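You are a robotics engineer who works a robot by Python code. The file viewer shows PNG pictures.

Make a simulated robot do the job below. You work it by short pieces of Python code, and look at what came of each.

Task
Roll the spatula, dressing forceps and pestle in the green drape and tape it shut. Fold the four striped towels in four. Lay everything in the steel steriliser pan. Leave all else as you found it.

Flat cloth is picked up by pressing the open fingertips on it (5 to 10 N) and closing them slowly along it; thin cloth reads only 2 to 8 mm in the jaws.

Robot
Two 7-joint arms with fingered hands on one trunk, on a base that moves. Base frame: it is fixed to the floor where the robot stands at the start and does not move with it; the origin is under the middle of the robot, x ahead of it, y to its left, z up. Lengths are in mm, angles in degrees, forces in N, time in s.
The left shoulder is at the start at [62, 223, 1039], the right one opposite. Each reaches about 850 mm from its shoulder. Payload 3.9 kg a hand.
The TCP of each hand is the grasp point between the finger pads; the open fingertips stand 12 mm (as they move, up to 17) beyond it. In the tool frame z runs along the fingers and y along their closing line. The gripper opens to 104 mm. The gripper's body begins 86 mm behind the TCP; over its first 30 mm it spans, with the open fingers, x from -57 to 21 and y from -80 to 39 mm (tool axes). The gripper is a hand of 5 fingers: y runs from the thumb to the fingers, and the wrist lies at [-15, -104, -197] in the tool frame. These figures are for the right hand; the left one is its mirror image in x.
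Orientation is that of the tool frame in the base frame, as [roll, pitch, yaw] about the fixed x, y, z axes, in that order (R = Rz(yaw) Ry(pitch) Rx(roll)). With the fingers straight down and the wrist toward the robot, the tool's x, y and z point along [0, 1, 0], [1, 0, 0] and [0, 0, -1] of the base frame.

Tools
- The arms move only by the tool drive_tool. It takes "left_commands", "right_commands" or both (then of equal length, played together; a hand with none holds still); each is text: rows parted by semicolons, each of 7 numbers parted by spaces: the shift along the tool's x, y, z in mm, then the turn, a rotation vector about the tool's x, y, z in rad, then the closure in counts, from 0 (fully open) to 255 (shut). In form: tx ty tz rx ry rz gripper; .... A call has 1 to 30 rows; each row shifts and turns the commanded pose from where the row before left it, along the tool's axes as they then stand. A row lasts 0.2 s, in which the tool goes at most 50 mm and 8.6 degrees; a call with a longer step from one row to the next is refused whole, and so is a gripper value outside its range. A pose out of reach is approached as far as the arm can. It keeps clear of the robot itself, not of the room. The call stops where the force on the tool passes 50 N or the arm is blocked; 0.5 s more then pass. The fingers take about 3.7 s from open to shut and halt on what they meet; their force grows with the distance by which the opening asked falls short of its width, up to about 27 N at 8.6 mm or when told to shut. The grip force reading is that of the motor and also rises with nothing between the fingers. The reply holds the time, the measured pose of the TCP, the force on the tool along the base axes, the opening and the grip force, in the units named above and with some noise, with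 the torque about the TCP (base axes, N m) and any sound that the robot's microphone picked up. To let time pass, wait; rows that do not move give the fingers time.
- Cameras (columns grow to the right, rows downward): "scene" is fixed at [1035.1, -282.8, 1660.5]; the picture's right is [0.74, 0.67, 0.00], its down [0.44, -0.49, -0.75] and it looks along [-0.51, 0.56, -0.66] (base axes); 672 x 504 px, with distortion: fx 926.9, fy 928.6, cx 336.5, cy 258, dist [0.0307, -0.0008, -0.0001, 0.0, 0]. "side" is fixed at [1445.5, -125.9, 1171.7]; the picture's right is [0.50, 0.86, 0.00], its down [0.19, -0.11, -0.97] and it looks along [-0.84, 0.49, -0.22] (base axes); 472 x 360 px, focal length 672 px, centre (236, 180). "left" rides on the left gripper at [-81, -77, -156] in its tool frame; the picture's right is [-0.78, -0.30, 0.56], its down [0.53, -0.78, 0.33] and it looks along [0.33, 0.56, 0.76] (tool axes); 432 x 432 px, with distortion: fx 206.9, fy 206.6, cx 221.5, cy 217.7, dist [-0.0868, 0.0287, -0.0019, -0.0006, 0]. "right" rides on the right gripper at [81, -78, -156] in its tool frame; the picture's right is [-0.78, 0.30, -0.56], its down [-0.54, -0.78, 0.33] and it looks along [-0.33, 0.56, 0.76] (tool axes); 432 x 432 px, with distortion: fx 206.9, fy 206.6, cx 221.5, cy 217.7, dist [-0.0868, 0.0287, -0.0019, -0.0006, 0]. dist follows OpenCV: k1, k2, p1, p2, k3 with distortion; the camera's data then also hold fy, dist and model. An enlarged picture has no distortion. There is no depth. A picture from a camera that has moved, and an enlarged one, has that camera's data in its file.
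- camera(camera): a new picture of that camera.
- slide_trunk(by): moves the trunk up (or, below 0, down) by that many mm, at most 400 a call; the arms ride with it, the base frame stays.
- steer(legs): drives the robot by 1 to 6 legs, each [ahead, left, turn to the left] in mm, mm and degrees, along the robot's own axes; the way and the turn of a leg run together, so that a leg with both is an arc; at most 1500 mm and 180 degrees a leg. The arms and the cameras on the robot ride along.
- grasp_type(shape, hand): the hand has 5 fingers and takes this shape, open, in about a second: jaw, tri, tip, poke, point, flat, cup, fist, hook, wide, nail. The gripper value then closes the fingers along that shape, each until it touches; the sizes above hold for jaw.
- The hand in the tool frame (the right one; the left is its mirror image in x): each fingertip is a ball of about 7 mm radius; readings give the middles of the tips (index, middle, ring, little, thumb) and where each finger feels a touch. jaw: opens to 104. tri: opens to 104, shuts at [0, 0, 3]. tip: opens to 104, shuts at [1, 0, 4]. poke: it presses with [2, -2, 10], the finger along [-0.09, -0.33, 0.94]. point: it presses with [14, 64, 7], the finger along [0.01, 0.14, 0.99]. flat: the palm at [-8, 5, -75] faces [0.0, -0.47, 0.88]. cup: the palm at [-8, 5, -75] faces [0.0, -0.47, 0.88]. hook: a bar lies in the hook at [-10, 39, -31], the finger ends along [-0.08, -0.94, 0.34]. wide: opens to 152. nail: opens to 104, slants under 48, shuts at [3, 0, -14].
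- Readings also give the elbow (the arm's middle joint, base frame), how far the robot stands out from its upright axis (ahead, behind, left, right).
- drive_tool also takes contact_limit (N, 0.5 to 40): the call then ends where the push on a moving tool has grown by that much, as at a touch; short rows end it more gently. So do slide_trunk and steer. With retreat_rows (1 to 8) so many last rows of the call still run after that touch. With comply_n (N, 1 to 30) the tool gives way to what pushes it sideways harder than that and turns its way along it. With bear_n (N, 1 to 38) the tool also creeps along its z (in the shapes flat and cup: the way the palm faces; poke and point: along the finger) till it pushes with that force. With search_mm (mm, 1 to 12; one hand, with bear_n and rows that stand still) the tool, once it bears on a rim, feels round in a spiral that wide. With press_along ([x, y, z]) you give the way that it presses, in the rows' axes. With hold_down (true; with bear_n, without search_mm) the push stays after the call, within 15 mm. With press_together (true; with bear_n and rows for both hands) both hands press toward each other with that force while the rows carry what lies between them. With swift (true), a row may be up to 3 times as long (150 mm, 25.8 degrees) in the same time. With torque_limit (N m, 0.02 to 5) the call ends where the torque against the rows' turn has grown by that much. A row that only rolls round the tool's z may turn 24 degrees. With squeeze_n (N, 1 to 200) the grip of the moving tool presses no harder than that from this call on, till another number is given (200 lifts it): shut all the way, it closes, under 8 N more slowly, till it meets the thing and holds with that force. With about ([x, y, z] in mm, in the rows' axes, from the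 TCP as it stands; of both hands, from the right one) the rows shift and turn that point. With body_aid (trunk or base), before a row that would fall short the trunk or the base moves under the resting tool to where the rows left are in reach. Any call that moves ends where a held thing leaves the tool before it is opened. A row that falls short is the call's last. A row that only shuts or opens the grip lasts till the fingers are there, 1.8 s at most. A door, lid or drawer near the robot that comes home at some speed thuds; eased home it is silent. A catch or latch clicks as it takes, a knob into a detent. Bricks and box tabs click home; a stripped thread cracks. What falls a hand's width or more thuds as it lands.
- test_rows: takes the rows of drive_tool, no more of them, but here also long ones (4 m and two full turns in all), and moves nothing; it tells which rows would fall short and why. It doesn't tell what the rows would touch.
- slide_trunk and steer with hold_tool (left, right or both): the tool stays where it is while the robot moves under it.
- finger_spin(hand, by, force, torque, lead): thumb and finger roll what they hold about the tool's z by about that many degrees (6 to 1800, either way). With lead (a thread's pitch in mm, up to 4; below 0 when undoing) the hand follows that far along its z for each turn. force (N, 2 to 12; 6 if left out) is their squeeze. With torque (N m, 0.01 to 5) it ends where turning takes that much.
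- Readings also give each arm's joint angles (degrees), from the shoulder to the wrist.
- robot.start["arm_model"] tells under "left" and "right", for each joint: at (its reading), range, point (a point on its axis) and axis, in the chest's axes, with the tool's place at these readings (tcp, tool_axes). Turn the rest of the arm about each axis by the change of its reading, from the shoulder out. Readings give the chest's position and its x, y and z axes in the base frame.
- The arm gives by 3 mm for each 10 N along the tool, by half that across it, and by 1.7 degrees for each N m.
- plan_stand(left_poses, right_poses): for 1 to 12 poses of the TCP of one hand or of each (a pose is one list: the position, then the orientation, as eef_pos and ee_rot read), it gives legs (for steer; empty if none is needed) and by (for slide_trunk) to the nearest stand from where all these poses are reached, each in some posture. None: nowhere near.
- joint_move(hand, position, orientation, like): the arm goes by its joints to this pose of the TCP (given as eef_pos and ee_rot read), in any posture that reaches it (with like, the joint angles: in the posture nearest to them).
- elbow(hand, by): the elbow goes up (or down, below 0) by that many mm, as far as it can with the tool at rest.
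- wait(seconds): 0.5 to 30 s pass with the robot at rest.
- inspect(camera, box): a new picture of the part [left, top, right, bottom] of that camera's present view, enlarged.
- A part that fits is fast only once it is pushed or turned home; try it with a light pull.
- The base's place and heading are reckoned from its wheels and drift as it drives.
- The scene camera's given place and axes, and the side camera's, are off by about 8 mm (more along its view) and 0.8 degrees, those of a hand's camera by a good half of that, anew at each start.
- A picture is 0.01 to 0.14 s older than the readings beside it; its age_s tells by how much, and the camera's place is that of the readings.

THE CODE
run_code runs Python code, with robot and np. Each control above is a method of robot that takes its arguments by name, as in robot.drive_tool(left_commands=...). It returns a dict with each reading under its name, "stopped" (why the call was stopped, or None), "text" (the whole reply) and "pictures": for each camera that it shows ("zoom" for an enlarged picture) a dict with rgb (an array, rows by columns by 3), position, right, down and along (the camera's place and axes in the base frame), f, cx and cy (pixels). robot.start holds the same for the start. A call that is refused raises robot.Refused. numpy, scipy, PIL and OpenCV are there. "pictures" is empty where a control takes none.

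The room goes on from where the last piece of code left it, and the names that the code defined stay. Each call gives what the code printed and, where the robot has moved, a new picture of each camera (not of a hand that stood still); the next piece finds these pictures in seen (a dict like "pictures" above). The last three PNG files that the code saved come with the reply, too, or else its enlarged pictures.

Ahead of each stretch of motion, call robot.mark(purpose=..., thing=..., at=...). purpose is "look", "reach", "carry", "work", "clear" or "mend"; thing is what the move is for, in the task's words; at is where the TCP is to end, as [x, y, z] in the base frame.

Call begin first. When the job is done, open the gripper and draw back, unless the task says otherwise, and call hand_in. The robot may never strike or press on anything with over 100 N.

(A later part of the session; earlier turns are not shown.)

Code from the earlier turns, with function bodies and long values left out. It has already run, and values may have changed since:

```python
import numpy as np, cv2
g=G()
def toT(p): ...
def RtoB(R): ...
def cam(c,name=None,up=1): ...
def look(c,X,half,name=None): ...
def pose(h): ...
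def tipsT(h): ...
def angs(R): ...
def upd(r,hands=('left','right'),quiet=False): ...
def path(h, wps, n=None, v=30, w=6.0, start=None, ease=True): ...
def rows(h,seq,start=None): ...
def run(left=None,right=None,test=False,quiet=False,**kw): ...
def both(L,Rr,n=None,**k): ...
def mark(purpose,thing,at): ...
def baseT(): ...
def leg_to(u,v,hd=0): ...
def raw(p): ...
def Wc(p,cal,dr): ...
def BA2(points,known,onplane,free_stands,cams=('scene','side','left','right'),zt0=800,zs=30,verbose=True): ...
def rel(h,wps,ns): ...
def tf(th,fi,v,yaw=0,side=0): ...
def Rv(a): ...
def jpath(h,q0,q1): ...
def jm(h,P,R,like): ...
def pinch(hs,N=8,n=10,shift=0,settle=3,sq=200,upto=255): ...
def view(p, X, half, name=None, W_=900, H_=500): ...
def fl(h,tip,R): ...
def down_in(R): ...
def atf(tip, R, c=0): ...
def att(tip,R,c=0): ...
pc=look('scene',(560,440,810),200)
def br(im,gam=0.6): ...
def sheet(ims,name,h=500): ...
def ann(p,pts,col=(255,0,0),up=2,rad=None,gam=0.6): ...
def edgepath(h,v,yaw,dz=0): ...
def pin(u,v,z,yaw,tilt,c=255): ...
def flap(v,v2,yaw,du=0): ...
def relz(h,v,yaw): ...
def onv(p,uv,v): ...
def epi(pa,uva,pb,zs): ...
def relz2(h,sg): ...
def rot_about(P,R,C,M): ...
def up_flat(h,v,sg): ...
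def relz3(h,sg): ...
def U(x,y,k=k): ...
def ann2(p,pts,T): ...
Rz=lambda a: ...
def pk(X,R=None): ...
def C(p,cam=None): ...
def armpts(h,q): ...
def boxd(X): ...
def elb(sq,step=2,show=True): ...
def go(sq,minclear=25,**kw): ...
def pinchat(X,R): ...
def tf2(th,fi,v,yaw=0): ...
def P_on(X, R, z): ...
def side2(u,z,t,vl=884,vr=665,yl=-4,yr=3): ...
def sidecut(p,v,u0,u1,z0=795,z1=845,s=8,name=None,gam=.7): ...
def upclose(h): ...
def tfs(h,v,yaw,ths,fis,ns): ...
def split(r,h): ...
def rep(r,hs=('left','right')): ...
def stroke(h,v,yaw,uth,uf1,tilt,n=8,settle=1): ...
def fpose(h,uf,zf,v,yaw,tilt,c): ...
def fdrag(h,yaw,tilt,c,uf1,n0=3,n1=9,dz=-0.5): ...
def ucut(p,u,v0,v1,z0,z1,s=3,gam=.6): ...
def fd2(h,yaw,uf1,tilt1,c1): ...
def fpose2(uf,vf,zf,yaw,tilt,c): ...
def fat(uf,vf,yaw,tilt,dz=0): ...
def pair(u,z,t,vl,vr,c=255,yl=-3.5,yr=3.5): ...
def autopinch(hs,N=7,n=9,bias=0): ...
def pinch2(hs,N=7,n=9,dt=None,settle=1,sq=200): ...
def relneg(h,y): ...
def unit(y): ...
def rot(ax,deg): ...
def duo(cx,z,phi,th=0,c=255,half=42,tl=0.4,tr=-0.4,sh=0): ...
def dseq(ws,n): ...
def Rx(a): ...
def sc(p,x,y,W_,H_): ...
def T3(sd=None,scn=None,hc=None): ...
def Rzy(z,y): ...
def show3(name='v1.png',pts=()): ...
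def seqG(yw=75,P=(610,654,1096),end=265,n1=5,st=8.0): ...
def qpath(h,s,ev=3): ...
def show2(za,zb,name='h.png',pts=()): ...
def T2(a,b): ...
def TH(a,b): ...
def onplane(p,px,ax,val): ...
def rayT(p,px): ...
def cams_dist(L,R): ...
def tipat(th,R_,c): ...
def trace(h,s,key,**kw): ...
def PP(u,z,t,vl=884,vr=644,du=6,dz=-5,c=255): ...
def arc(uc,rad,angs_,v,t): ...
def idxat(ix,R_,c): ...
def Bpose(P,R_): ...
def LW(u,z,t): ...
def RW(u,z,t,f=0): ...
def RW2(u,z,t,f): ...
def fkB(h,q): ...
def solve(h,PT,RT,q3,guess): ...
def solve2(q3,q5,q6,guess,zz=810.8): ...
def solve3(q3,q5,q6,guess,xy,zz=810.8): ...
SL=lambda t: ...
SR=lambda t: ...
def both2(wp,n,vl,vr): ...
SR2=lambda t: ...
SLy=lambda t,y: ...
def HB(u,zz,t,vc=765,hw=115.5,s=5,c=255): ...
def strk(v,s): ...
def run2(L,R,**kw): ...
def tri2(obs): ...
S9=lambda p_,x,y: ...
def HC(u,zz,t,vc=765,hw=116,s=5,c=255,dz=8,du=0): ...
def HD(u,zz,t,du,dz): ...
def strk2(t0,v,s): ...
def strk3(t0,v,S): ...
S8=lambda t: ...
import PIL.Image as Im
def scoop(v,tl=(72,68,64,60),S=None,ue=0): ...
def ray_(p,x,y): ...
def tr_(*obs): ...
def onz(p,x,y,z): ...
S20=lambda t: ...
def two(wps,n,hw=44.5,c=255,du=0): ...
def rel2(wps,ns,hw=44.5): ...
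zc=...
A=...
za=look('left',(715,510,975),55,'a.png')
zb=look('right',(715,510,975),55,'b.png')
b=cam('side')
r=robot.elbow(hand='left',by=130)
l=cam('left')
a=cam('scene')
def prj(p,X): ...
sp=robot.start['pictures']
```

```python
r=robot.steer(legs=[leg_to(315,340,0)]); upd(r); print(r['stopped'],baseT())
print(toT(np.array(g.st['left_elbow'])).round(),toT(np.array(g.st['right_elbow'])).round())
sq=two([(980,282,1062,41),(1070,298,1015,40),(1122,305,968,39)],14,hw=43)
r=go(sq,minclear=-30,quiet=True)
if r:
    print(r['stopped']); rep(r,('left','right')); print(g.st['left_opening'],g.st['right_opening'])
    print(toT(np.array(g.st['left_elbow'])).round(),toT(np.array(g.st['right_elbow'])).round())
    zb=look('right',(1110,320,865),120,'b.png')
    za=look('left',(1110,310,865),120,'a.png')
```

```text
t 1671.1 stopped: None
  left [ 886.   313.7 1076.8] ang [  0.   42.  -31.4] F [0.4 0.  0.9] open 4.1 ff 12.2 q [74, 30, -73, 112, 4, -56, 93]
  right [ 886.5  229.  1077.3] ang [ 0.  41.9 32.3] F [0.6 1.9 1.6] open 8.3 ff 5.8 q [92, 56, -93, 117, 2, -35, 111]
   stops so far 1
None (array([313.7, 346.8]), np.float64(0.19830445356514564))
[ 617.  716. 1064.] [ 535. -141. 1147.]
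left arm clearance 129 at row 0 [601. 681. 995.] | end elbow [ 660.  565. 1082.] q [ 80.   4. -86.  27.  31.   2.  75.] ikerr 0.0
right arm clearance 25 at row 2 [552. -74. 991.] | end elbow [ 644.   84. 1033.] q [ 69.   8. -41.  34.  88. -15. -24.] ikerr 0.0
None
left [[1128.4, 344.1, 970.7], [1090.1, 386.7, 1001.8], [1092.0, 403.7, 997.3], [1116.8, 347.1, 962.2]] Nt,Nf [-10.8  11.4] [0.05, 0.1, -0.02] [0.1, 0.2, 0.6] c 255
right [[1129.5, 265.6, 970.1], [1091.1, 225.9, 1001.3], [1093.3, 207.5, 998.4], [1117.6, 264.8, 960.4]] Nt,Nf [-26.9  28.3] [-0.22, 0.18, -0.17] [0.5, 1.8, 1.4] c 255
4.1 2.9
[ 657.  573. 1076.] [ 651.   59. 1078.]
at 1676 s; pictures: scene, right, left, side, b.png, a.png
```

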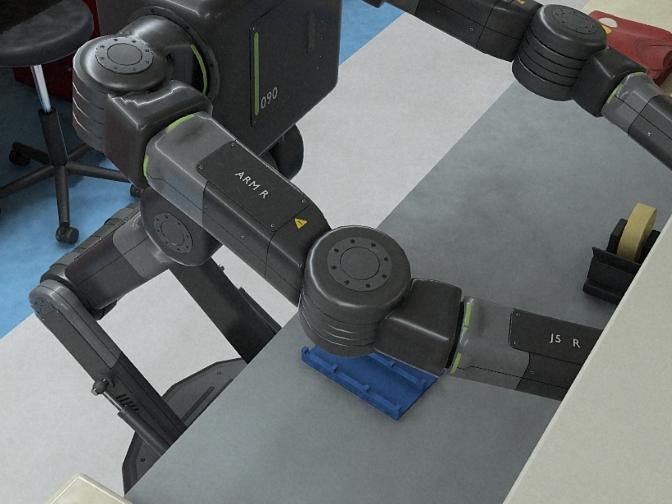

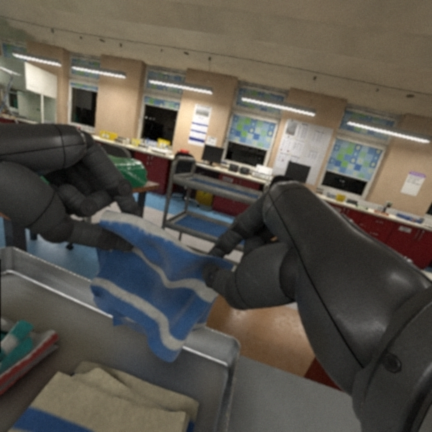

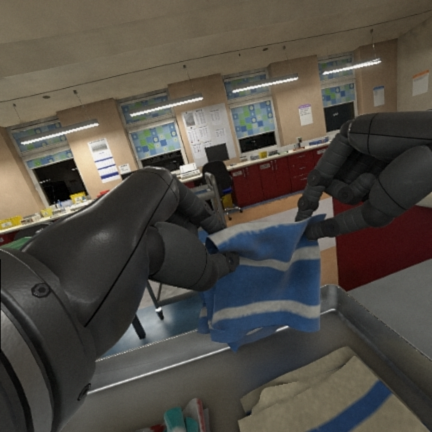

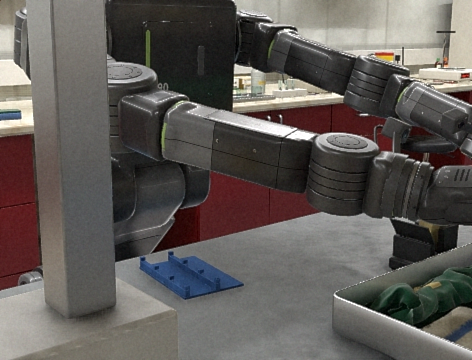

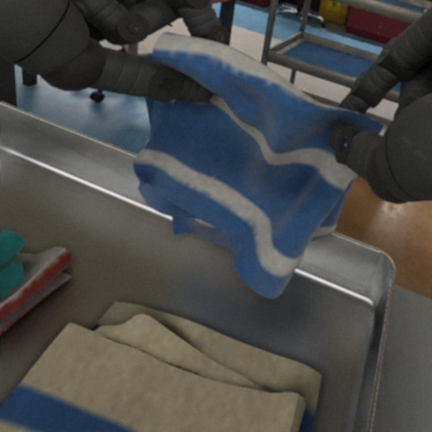

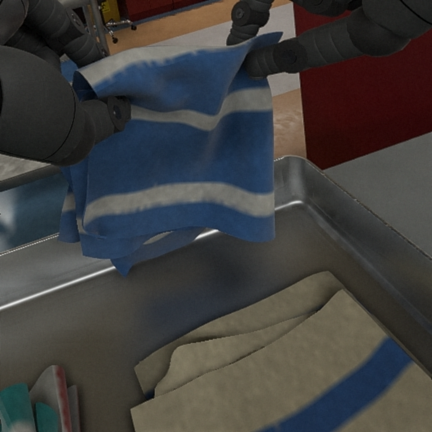

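```python
A={'L2':[(za,125,277),(zb,174,236)],'lowR':[(za,272,240),(zb,275,297)],'beige far R':[(za,329,271),(zb,320,372)],'beige far L':[(za,134,369),(zb,116,302)],'beige top L':[(za,131,409),(zb,71,322)],'pan floor corner':[(za,303,202),(zb,373,302)],'white R':[(za,64,368),(zb,66,250)]}
for k,ob in A.items(): print(k,tr_(*ob))
print('rim',onz(zb,388,300,856),onz(zb,370,420,856),onz(za,360,205,856),onz(za,425,260,856))
sq=two([(1116,306,945,39),(1094,307,930,38),(1067,307,913,36),(1042,307,896,33)],12,hw=43)
r=go(sq,minclear=-30,quiet=True)
if r:
    print(r['stopped']); rep(r,('left','right'))
    print(toT(np.array(g.st['left_elbow'])).round(),toT(np.array(g.st['right_elbow'])).round())
    zb=look('right',(1080,320,840),110,'b.png')
    za=look('left',(1080,310,840),110,'a.png')
```

```text
L2 (array([1136.,  368.,  826.]), np.float64(0.0))
lowR (array([1101.,  278.,  855.]), np.float64(0.4))
beige far R (array([1101.,  242.,  812.]), np.float64(0.3))
beige far L (array([1099.,  378.,  803.]), np.float64(0.8))
beige top L (array([1075.,  384.,  816.]), np.float64(0.7))
pan floor corner (array([1151.,  218.,  814.]), np.float64(0.5))
white R (array([1097.,  414.,  831.]), np.float64(1.9))
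rim [1122.  215.  856.] [1065.  217.  856.] [1099.  219.  856.] [1060.  221.  856.]
left arm clearance 120 at row 11 [615. 633. 986.] | end elbow [615. 633. 986.] q [ 60.  15. -59.  60.  16. -17.  65.] ikerr 0.0
right arm clearance 71 at row 11 [599.   7. 984.] | end elbow [599.   7. 984.] q [ 58.  23. -56.  63.  35. -15.  46.] ikerr 0.0
None
left [[1049.0, 345.2, 898.6], [1014.2, 387.6, 933.8], [1015.5, 404.6, 929.1], [1036.5, 348.1, 891.4]] Nt,Nf [-16.2  16.9] [0.07, 0.1, -0.01] [0.3, 0.0, 0.7] c 255
right [[1048.4, 265.3, 898.2], [1013.8, 225.6, 933.5], [1015.7, 207.3, 930.4], [1035.5, 264.5, 889.9]] Nt,Nf [-44.4  45.8] [-0.22, 0.18, -0.12] [0.7, 1.5, 1.4] c 255
[ 620.  643. 1003.] [ 615.  -14. 1042.]
at 1680 s; pictures: scene, right, left, side, b.png, a.png
```

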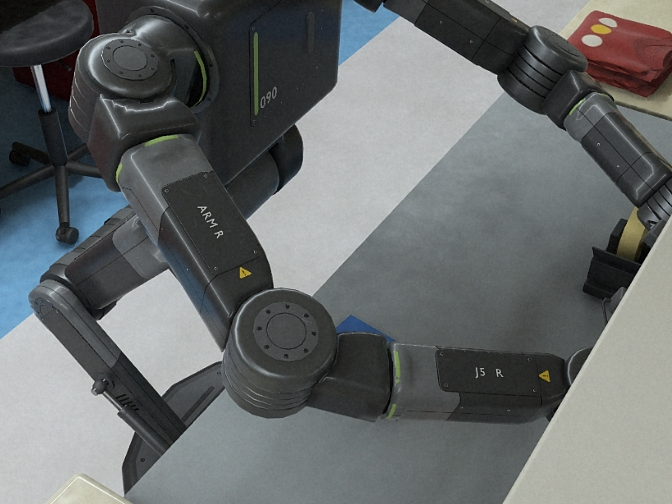

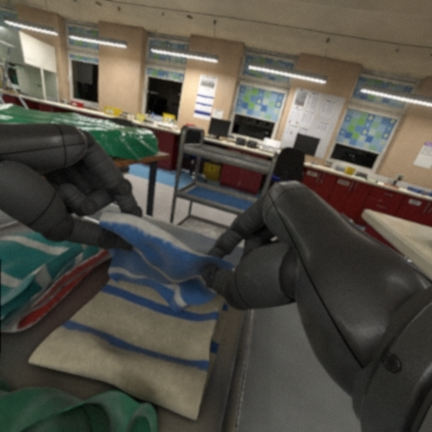

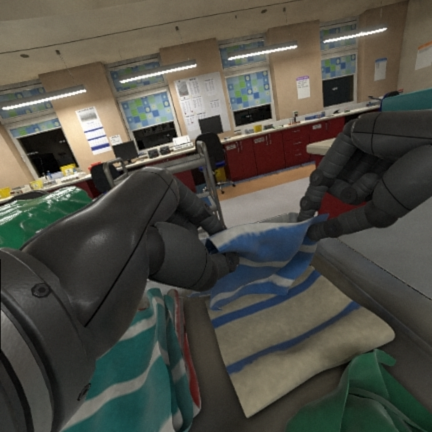

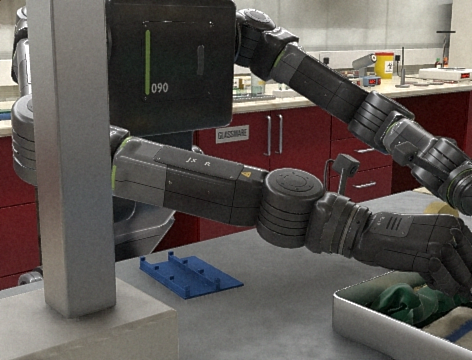

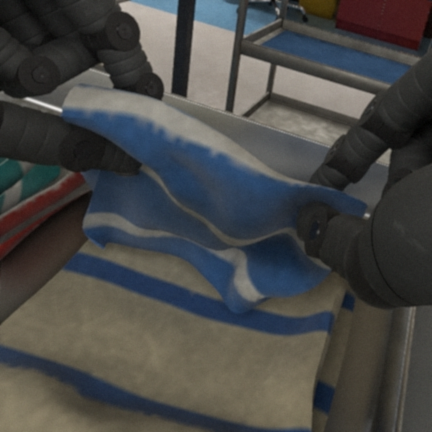

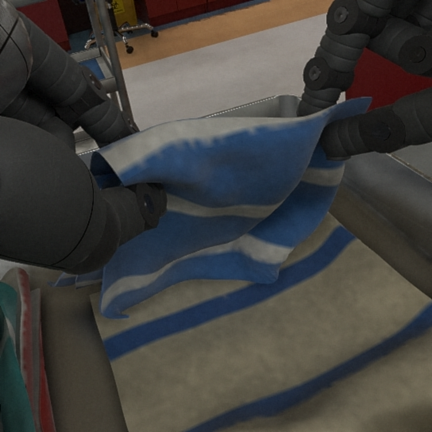

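```python
print('flute',tr_((zb,240,312),(za,275,281)),'stripe',tr_((zb,248,292),(za,272,255)),'L4 corner',tr_((zb,105,247),(za,128,316)),tr_((zb,88,238),(za,104,316)))
zb=look('right',(1060,295,825),55,'b.png')
za=look('left',(1060,320,825),65,'a.png')
```

```text
flute (array([1049.,  292.,  809.]), np.float64(0.1)) stripe (array([1051.,  291.,  822.]), np.float64(1.1)) L4 corner (array([1050.,  368.,  818.]), np.float64(0.0)) (array([1052.,  379.,  819.]), np.float64(1.1))
at 1680 s; pictures: b.png, a.png
```

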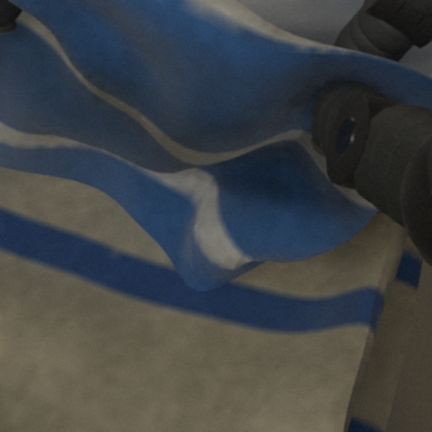

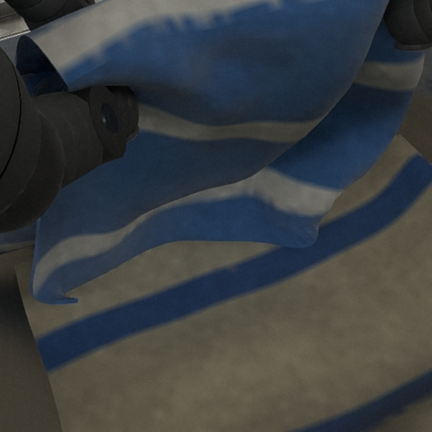

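```python
mark('mend','blue towel',(1040,318,905))
sq=two([(1075,302,935,37),(1115,294,956,42),(1134,290,946,44)],11,hw=43.5)
r=go(sq,minclear=-30,quiet=True)
if r:
    zb=look('right',(1120,300,850),80,'c.png')
    sq=two([(1130,289,930,44),(1120,290,920,44),(1100,300,917,43),(1075,314,914,41),(1052,320,907,38)],14,hw=43.5)
    r=go(sq,minclear=-30,quiet=True)
if r:
    print(r['stopped']); rep(r,('left','right'))
    print(toT(np.array(g.st['left_elbow'])).round(),toT(np.array(g.st['right_elbow'])).round())
    zb=look('right',(1080,320,835),85,'b.png')
    za=look('left',(1080,320,835),85,'a.png')
```

```text
left arm clearance 123 at row 0 [616. 632. 989.] | end elbow [ 652.  506. 1069.] q [ 77.  -7. -72.   8.  22.  13.  67.] ikerr 8.5
right arm clearance 72 at row 0 [600.   6. 987.] | end elbow [ 654.  103. 1059.] q [ 75.   6. -68.  15.   1.  18.  85.] ikerr 0.2
left hand would fall short: row 10, 11 (row 10: the arm is stretched; short by 6.0 mm and 0.0 degrees; the last pose is in reach with the trunk moved by -150.0 mm; with body_aid the robot looks for a place from which the rows are in reach)
left fingertips at the last pose, as now bent (base frame): [[1068.0, 500.0, 949.0], [1022.0, 536.0, 976.0], [1020.0, 553.0, 972.0], [1020.0, 566.0, 971.0], [1057.0, 502.0, 939.0]]
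right fingertips at the last pose, as now bent (base frame): [[1081.0, 421.0, 948.0], [1048.0, 375.0, 976.0], [1052.0, 357.0, 973.0], [1054.0, 345.0, 970.0], [1070.0, 418.0, 938.0
NOT RUN
at 1680 s; pictures: scene, side
```

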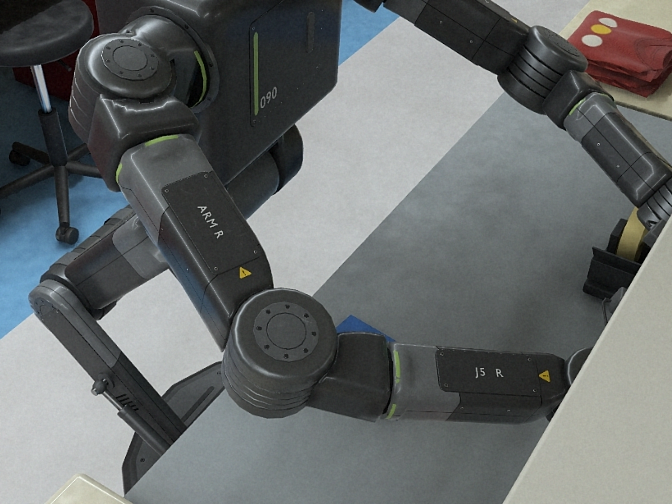

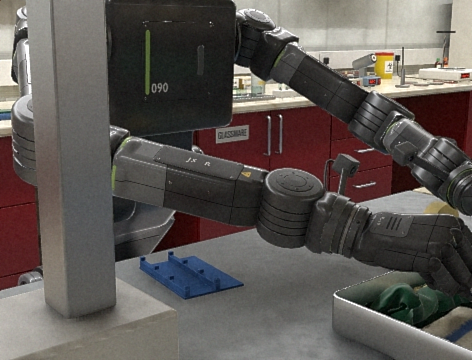

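```python
sq=two([(1072,302,935,37),(1106,294,958,41),(1120,291,948,43)],11,hw=43.5)
r=go(sq,minclear=-30,quiet=True)
if r:
    zb=look('right',(1110,300,850),80,'c.png')
    sq=two([(1117,290,931,44),(1109,291,920,44),(1090,302,917,43),(1066,315,914,40),(1044,320,908,37)],14,hw=43.5)
    r=go(sq,minclear=-30,quiet=True)
if r:
    print(r['stopped']); rep(r,('left','right'))
    print(toT(np.array(g.st['left_elbow'])).round(),toT(np.array(g.st['right_elbow'])).round())
    zb=look('right',(1075,320,835),85,'b.png')
    za=look('left',(1075,320,835),85,'a.png')
```

```text
left arm clearance 122 at row 0 [616. 632. 988.] | end elbow [ 653.  543. 1056.] q [ 75.  -1. -71.  22.  32.   7.  56.] ikerr 0.1
right arm clearance 72 at row 0 [600.   6. 986.] | end elbow [ 647.   57. 1052.] q [ 74.  14. -75.  33.  16.   9.  77.] ikerr 0.0
left arm clearance 112 at row 4 [920. 453. 962.] | end elbow [608. 641. 979.] q [ 58.  16. -56.  62.  12. -15.  65.] ikerr 0.1
right arm clearance 74 at row 13 [599.  14. 978.] | end elbow [599.  14. 978.] q [ 57.  21. -55.  64.  24. -13.  53.] ikerr 0.0
None
left [[1051.6, 359.6, 910.2], [1014.7, 402.1, 943.0], [1016.3, 419.1, 938.4], [1039.7, 362.6, 902.2]] Nt,Nf [-11.2  11.6] [0.06, 0.09, -0.02] [0.6, -0.1, 0.4] c 255
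right [[1050.2, 279.1, 909.9], [1013.2, 239.4, 942.7], [1015.2, 221.1, 939.6], [1037.9, 278.4, 900.8]] Nt,Nf [-30.1  31.4] [-0.21, 0.17, -0.13] [0.6, 1.5, 1.3] c 255
[606. 642. 979.] [ 611.   -5. 1019.]
at 1688 s; pictures: scene, right, left, side, c.png, b.png, a.png
```

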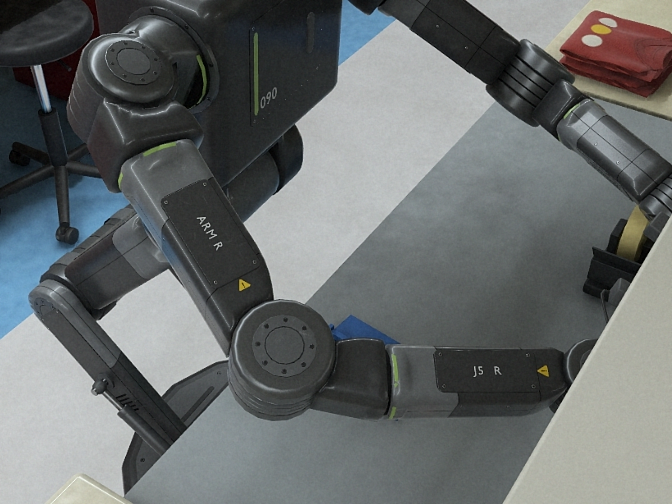

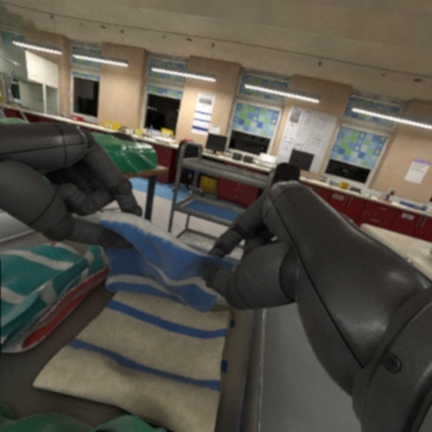

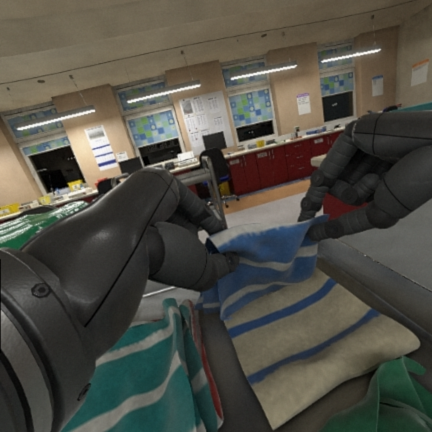

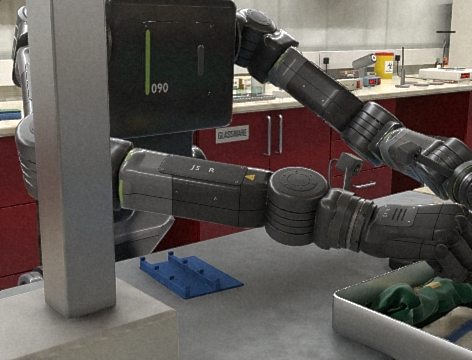

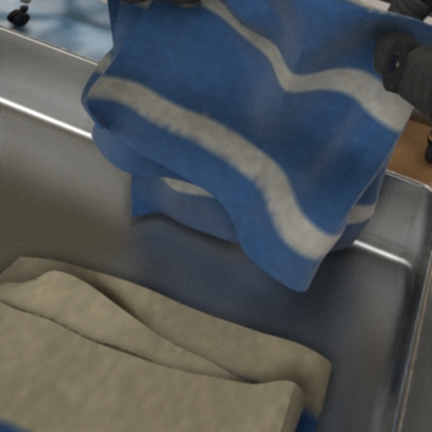

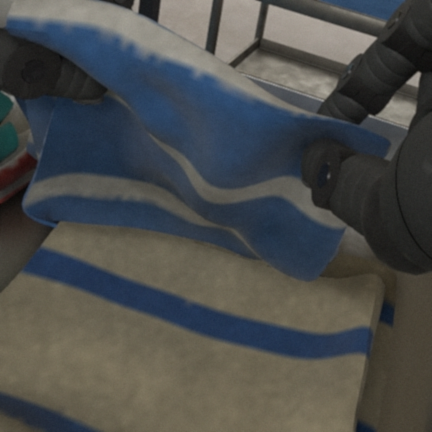

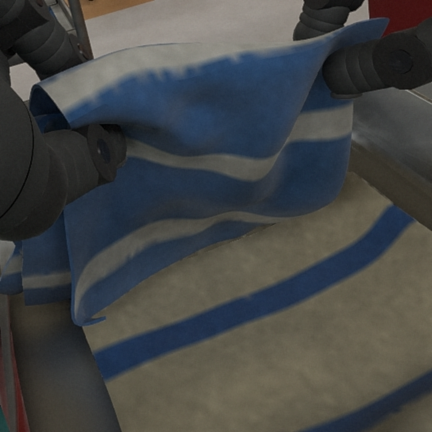

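```python
import inspect as _ins
print(pose('left'),pose('right'))
print(tipsT('left'),tipsT('right'))
from PIL import Image
pl=robot.camera(camera='left')['pictures']['left']; pr=robot.camera(camera='right')['pictures']['right']; ps=robot.camera(camera='side')['pictures']['side']
Image.fromarray(np.hstack([pl['rgb'],pr['rgb']])).resize((1728,864),Image.LANCZOS).save('lr.png')
z=robot.inspect(camera='side',box=[150,90,400,280])
Image.fromarray(z['pictures']['zoom']['rgb']).save('sz.png')
```

```text
(array([1044.6,  363.9,  908.2]), array([[ 0.3,  0.8,  0.5],
       [ 0.8, -0. , -0.5],
       [-0.4,  0.6, -0.7]])) (array([1043. ,  276.7,  908.3]), array([[-0.3,  0.8,  0.5],
       [ 0.8, -0. ,  0.5],
       [ 0.4,  0.6, -0.7]]))
[[1051.6  359.6  910.2]
 [1014.7  402.1  943. ]
 [1016.3  419.1  938.4]
 [1016.2  432.2  936.8]
 [1039.7  362.6  902.2]] [[1050.2  279.1  909.9]
 [1013.2  239.4  942.7]
 [1015.2  221.1  939.6]
 [1014.4  208.2  936.9]
 [1037.9  278.4  900.8]]
at 1691 s; pictures: lr.png, sz.png
```

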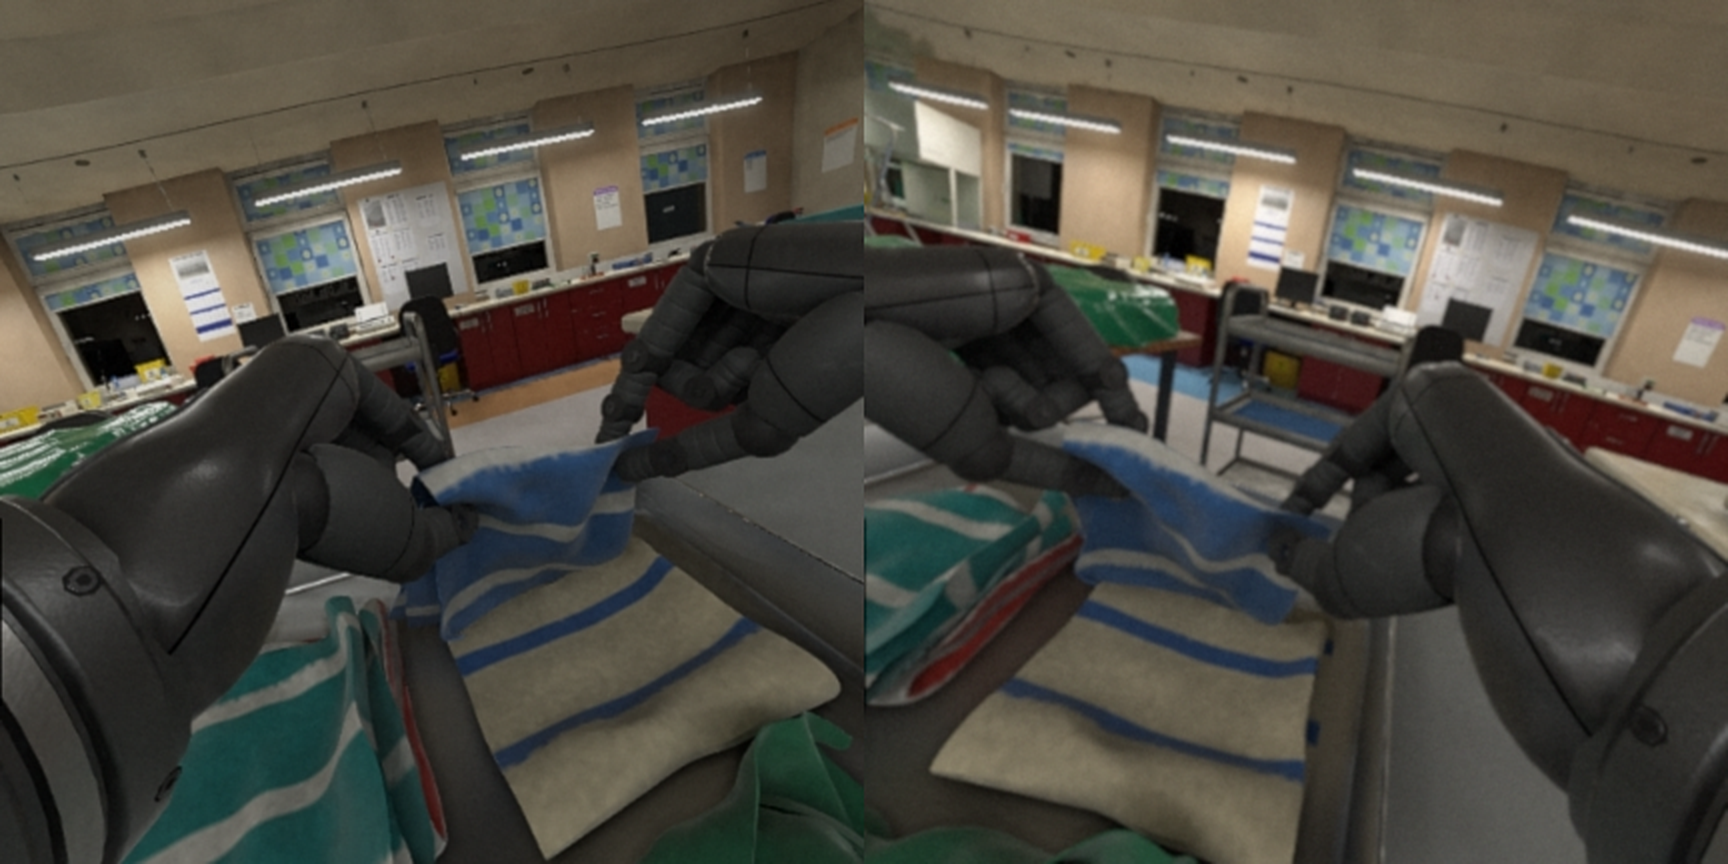

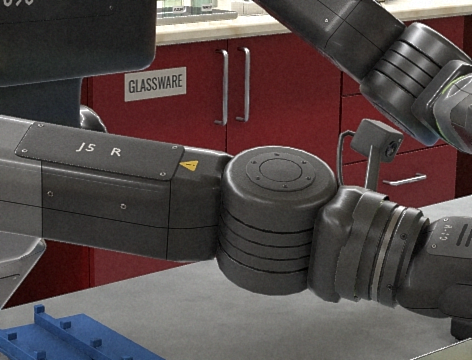

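```python
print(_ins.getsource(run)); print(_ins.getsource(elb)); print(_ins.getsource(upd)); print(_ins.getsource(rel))
pc=robot.camera(camera='scene')['pictures']['scene']
Image.fromarray(pc['rgb']).resize((1344,1008),Image.LANCZOS).save('sc.png')
Image.fromarray(ps['rgb']).resize((1416,1080),Image.LANCZOS).save('sd.png')
print(g.st['text'][:1500] if 'text' in g.st else g.st.keys())
```

```text
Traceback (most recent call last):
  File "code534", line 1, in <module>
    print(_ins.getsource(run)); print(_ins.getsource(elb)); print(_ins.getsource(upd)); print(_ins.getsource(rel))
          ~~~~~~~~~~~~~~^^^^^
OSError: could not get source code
at 1691 s; pictures: none, as the robot has not moved
```

```python
pc=robot.camera(camera='scene')['pictures']['scene']
Image.fromarray(pc['rgb']).resize((1344,1008),Image.LANCZOS).save('sc.png')
Image.fromarray(ps['rgb']).resize((1416,1080),Image.LANCZOS).save('sd.png')
print(g.st['text'][:2500] if 'text' in g.st else g.st.keys())
for t in (37,30,24,19):
    for (u,v,z) in {37:[(1044,320,908)],30:[(1018,318,891)],24:[(995,315,874)],19:[(980,312,861)]}[t]:
        Rm=SL(t); p=np.array([u,v+43.5,z])
        print(t,'wrist',np.round(p+Rm@np.array([15,-104,-197])),'cam',np.round(p+Rm@np.array([-81,-77,-156])))
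```

```text
t: 1687.5
left_eef_pos: [968.2, 519.4, 908.2]
left_ee_rot: [138.5, 25.1, 78.5]
left_wrist_force: [0.6, -0.1, 0.4]
left_moment: [0.06, 0.09, -0.02]
left_opening: 4.1
left_finger_force: 11.9
left_shape: tip
left_fingertips: [[-2.2, 6.8, 4.5], [8.1, -3.1, -59.1], [25.0, -4.5, -64.2], [36.8, -5.6, -70.1], [-0.1, -7.5, 2.3]]
left_joint angles: [58.2, 16.2, -56.1, 62.0, 11.9, -15.1, 64.7]
left_elbow: [491.0, 725.0, 979.0]
right_eef_pos: [980.4, 433.1, 908.3]
right_ee_rot: [138.6, -25.1, 119.6]
right_wrist_force: [0.6, 1.5, 1.3]
right_moment: [-0.21, 0.17, -0.13]
right_opening: 2.9
right_finger_force: 5.3
right_shape: tip
right_fingertips: [[0.4, 6.7, 3.8], [-7.6, -3.3, -58.3], [-25.1, -3.5, -64.9], [-36.9, -5.8, -70.2], [-0.2, -8.6, 3.4]]
right_joint angles: [65.8, 25.8, -73.1, 64.6, -4.7, -11.7, 97.9]
right_elbow: [598.0, 87.0, 1019.0]
left joints allow a turn about the tool's z of: [60.0, -110.0]
right joints allow a turn about the tool's z of: [120.0, -60.0]
trunk travel left (down, up): [-270.0, 122.0]
robot x, y, heading: [249.2, 386.9, 9.3]
stands out: [750.0, 380.0, 380.0, 420.0]
chest position: [237.4, 382.0, 1154.5]
chest axes: [[0.9858, 0.1578, -0.0576], [-0.1581, 0.9874, 0.0002], [0.0569, 0.0089, 0.9983]]
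stops so far: 1
37 wrist [865. 481. 972.] cam [ 877.  377. 1002.]
30 wrist [848. 479. 977.] cam [ 864.  375. 1004.]
24 wrist [835. 476. 977.] cam [ 853.  372. 1003.]
19 wrist [830. 473. 978.] cam [ 850.  369. 1002.]
at 1691 s; pictures: sc.png, sd.png
```

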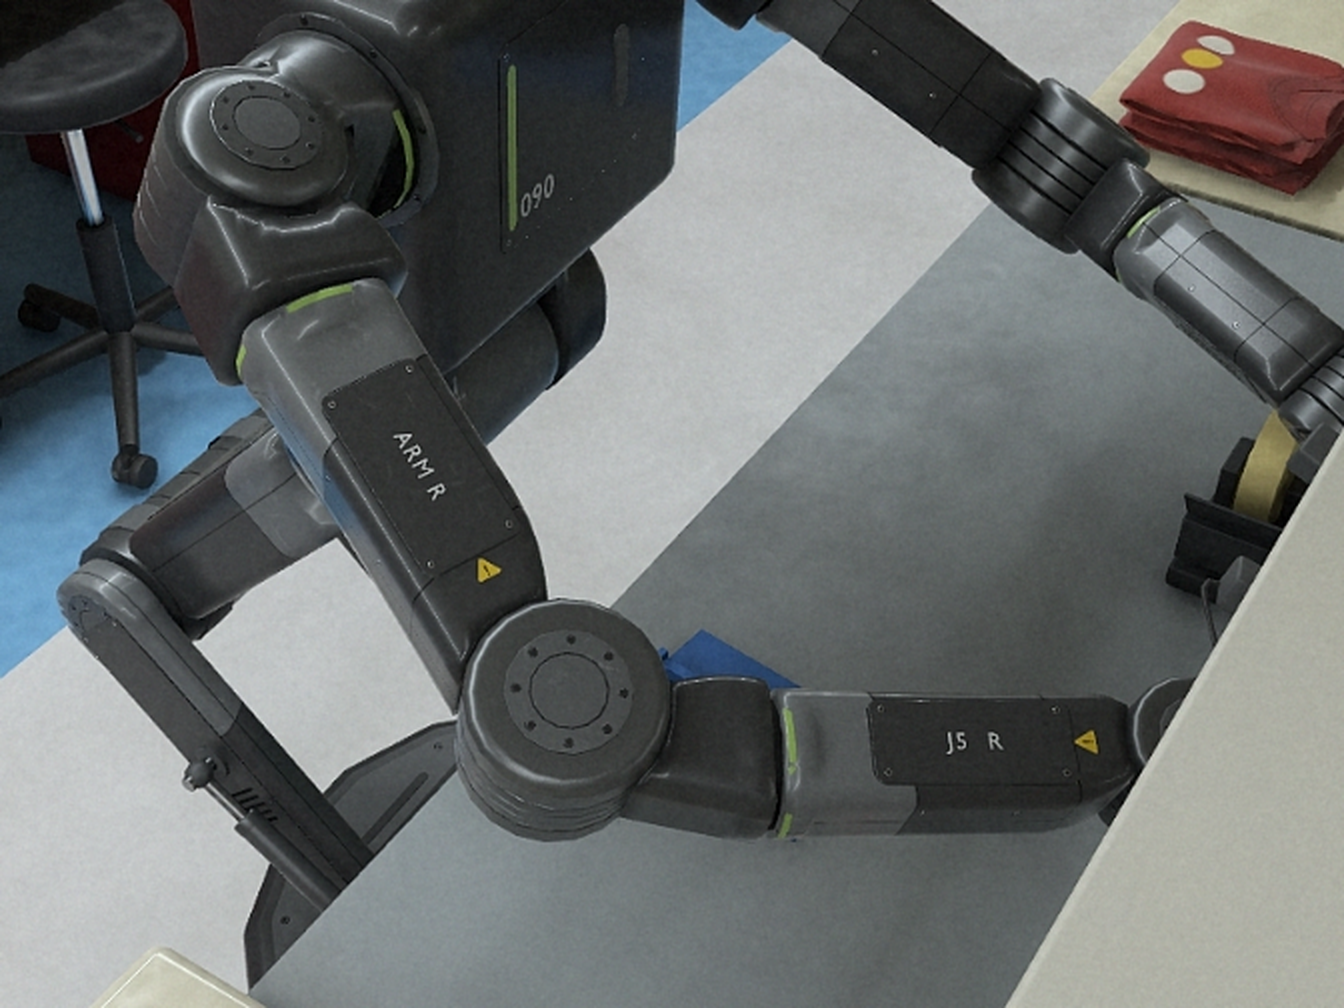

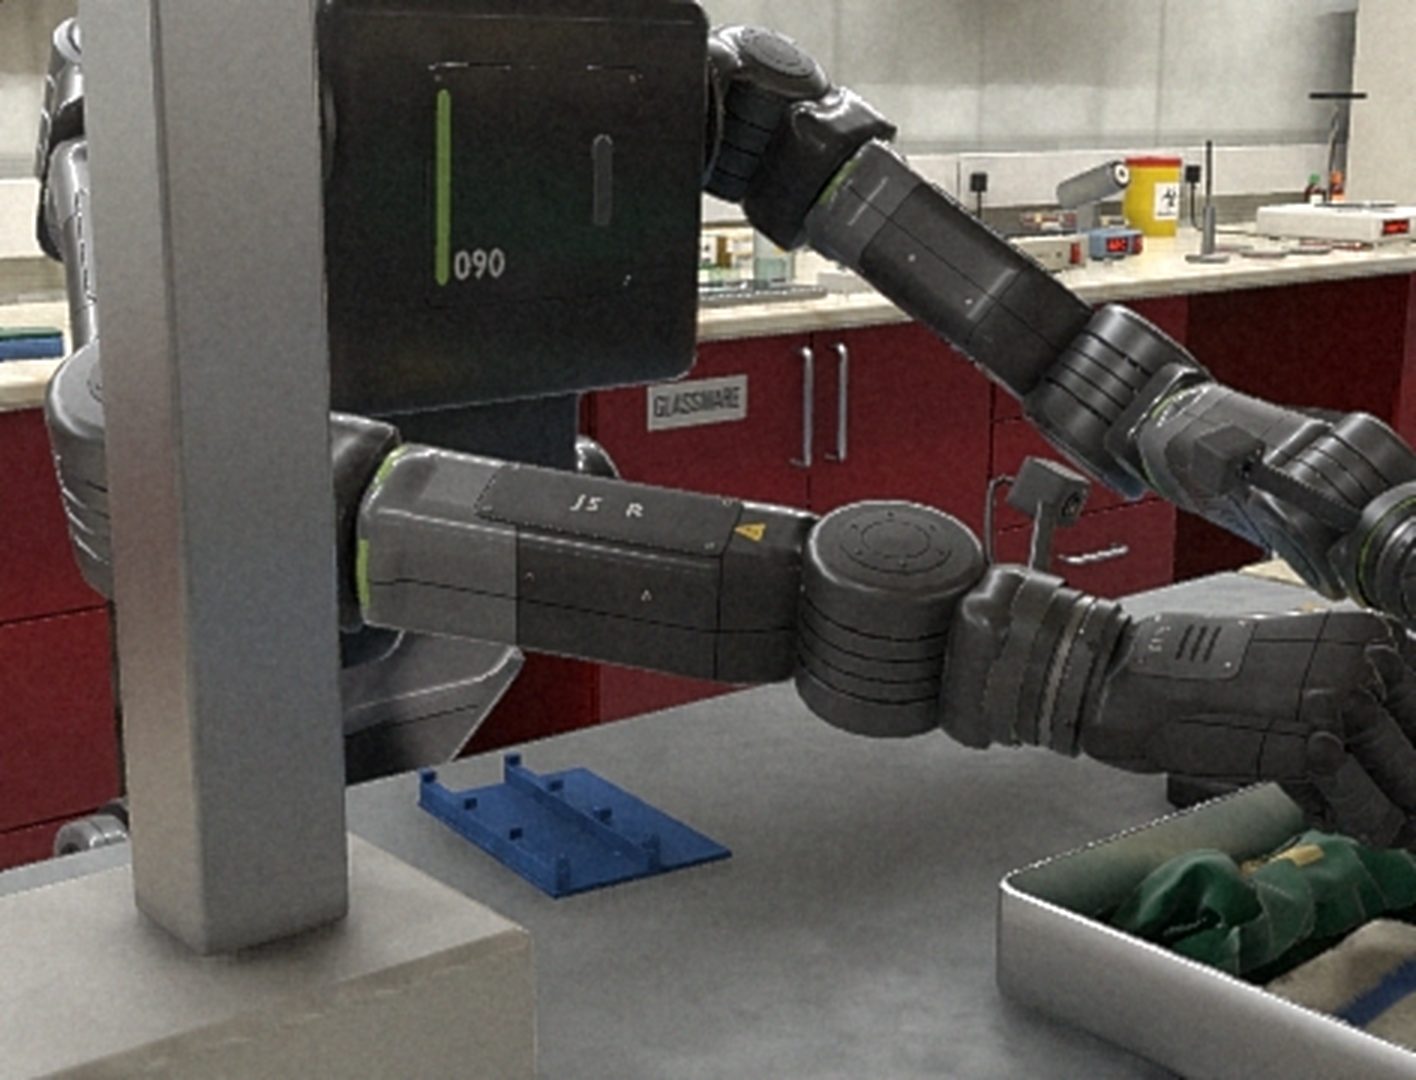

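```python
mark('carry','blue striped towel',(980,312,861))
sq=two([(1018,318,891,30),(997,315,876,24)],7,hw=43.5)
r=go(sq,minclear=-30,quiet=True)
if r:
    rep(r); print(toT(r['left_elbow']),toT(r['right_elbow']))
    pl=robot.camera(camera='left')['pictures']['left']; pr=robot.camera(camera='right')['pictures']['right']
    Image.fromarray(np.hstack([pl['rgb'],pr['rgb']])).resize((1728,864),Image.LANCZOS).save('lr.png')
```

```text
left arm clearance 108 at row 6 [598. 662. 974.] | end elbow [598. 662. 974.] q [ 56.  20. -58.  72.  25. -29.  61.] ikerr 0.0
right arm clearance 50 at row 6 [582.  -9. 970.] | end elbow [582.  -9. 970.] q [ 54.  26. -54.  74.  35. -27.  50.] ikerr 0.0
left [[1004.5, 353.6, 876.3], [975.7, 396.0, 916.5], [976.3, 413.1, 911.8], [991.1, 356.6, 871.1]] Nt,Nf [-85.8  86.6] [0.06, 0.11, -0.05] [0.3, 0.3, 0.8] c 255
right [[1005.1, 272.7, 875.6], [976.2, 233.3, 915.9], [977.5, 214.9, 912.5], [991.1, 272.0, 869.4]] Nt,Nf [-330.6  331.7] [-0.2, 0.14, -0.1] [0.6, 1.3, 1.1] c 255
[599.7 666.7 982. ] [ 610.9  -34.9 1058. ]
at 1693 s; pictures: scene, right, left, side, lr.png
```

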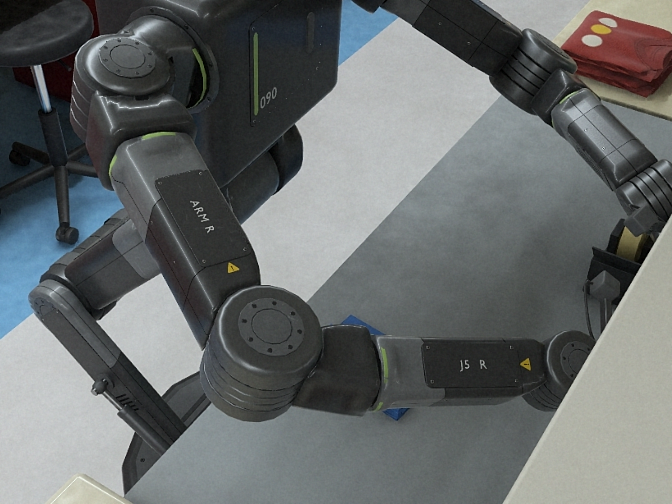

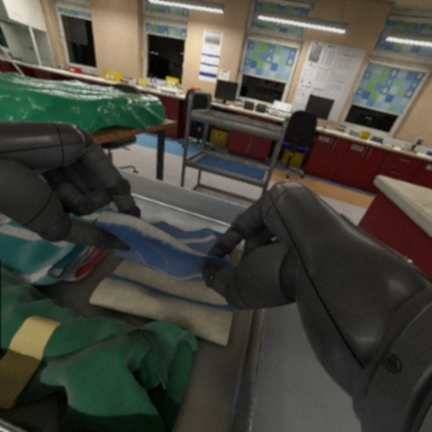

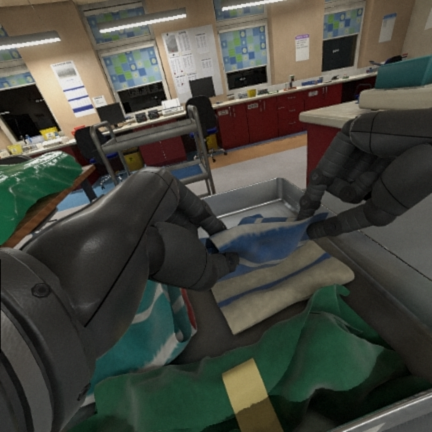

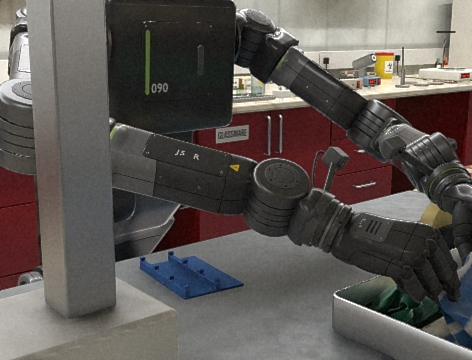

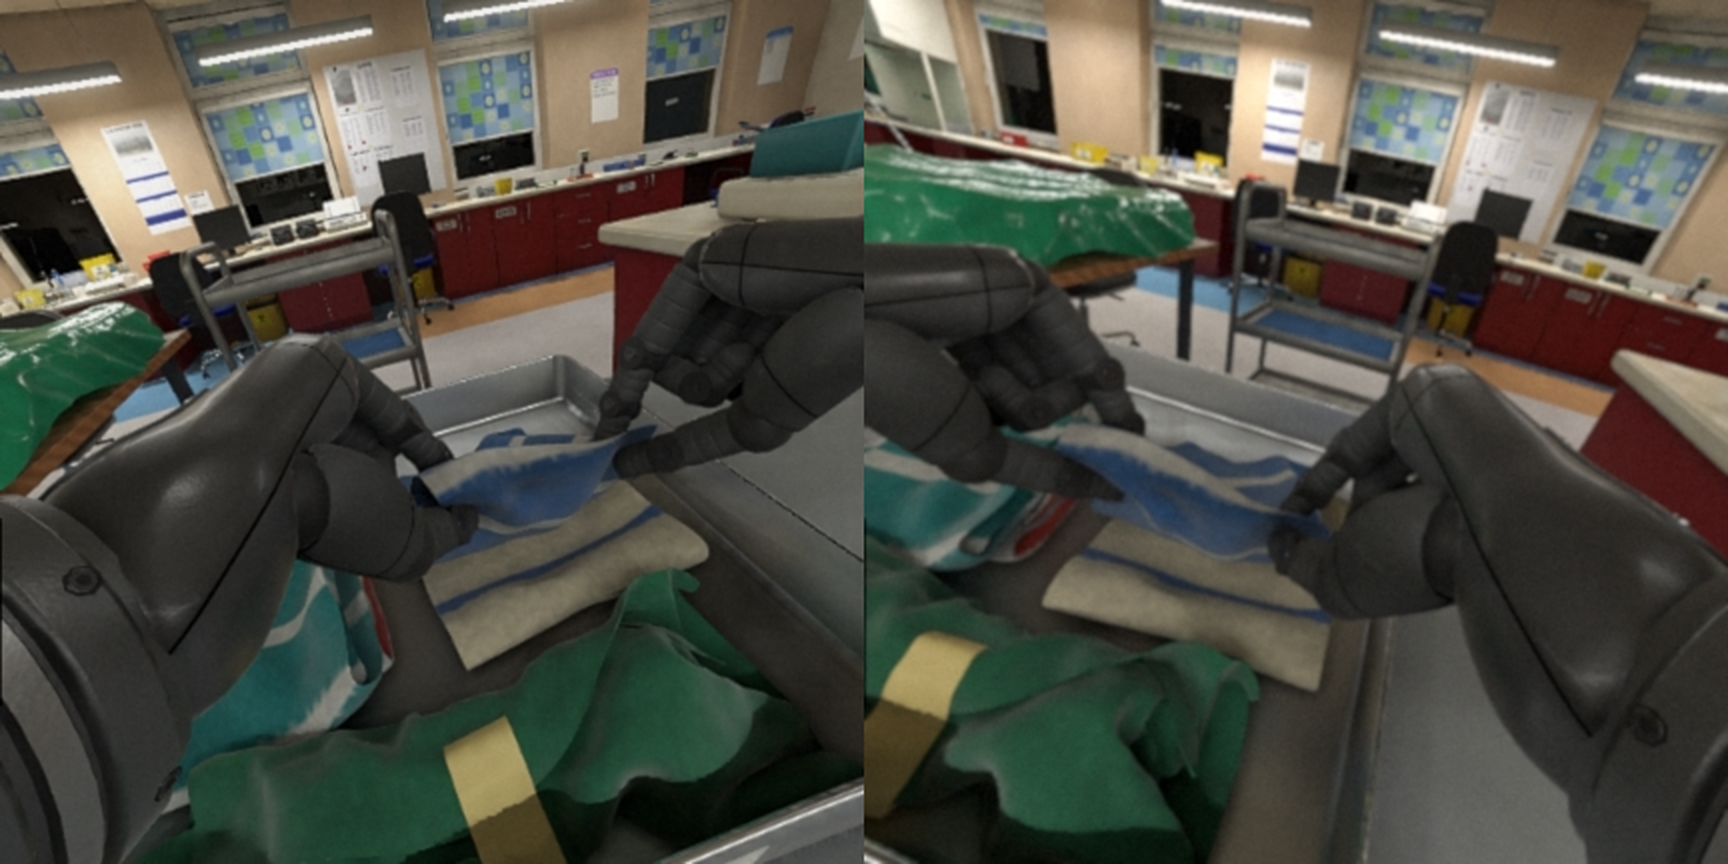

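```python
zl=robot.inspect(camera='left',box=[180,170,350,340])['pictures']['zoom']
zr=robot.inspect(camera='right',box=[80,170,250,340])['pictures']['zoom']
Image.fromarray(np.hstack([zl['rgb'],zr['rgb']])).resize((1728,864),Image.LANCZOS).save('lr.png')
print(zl['rgb'].shape)
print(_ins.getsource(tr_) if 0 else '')
```

```text
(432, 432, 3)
at 1695 s; pictures: lr.png
```

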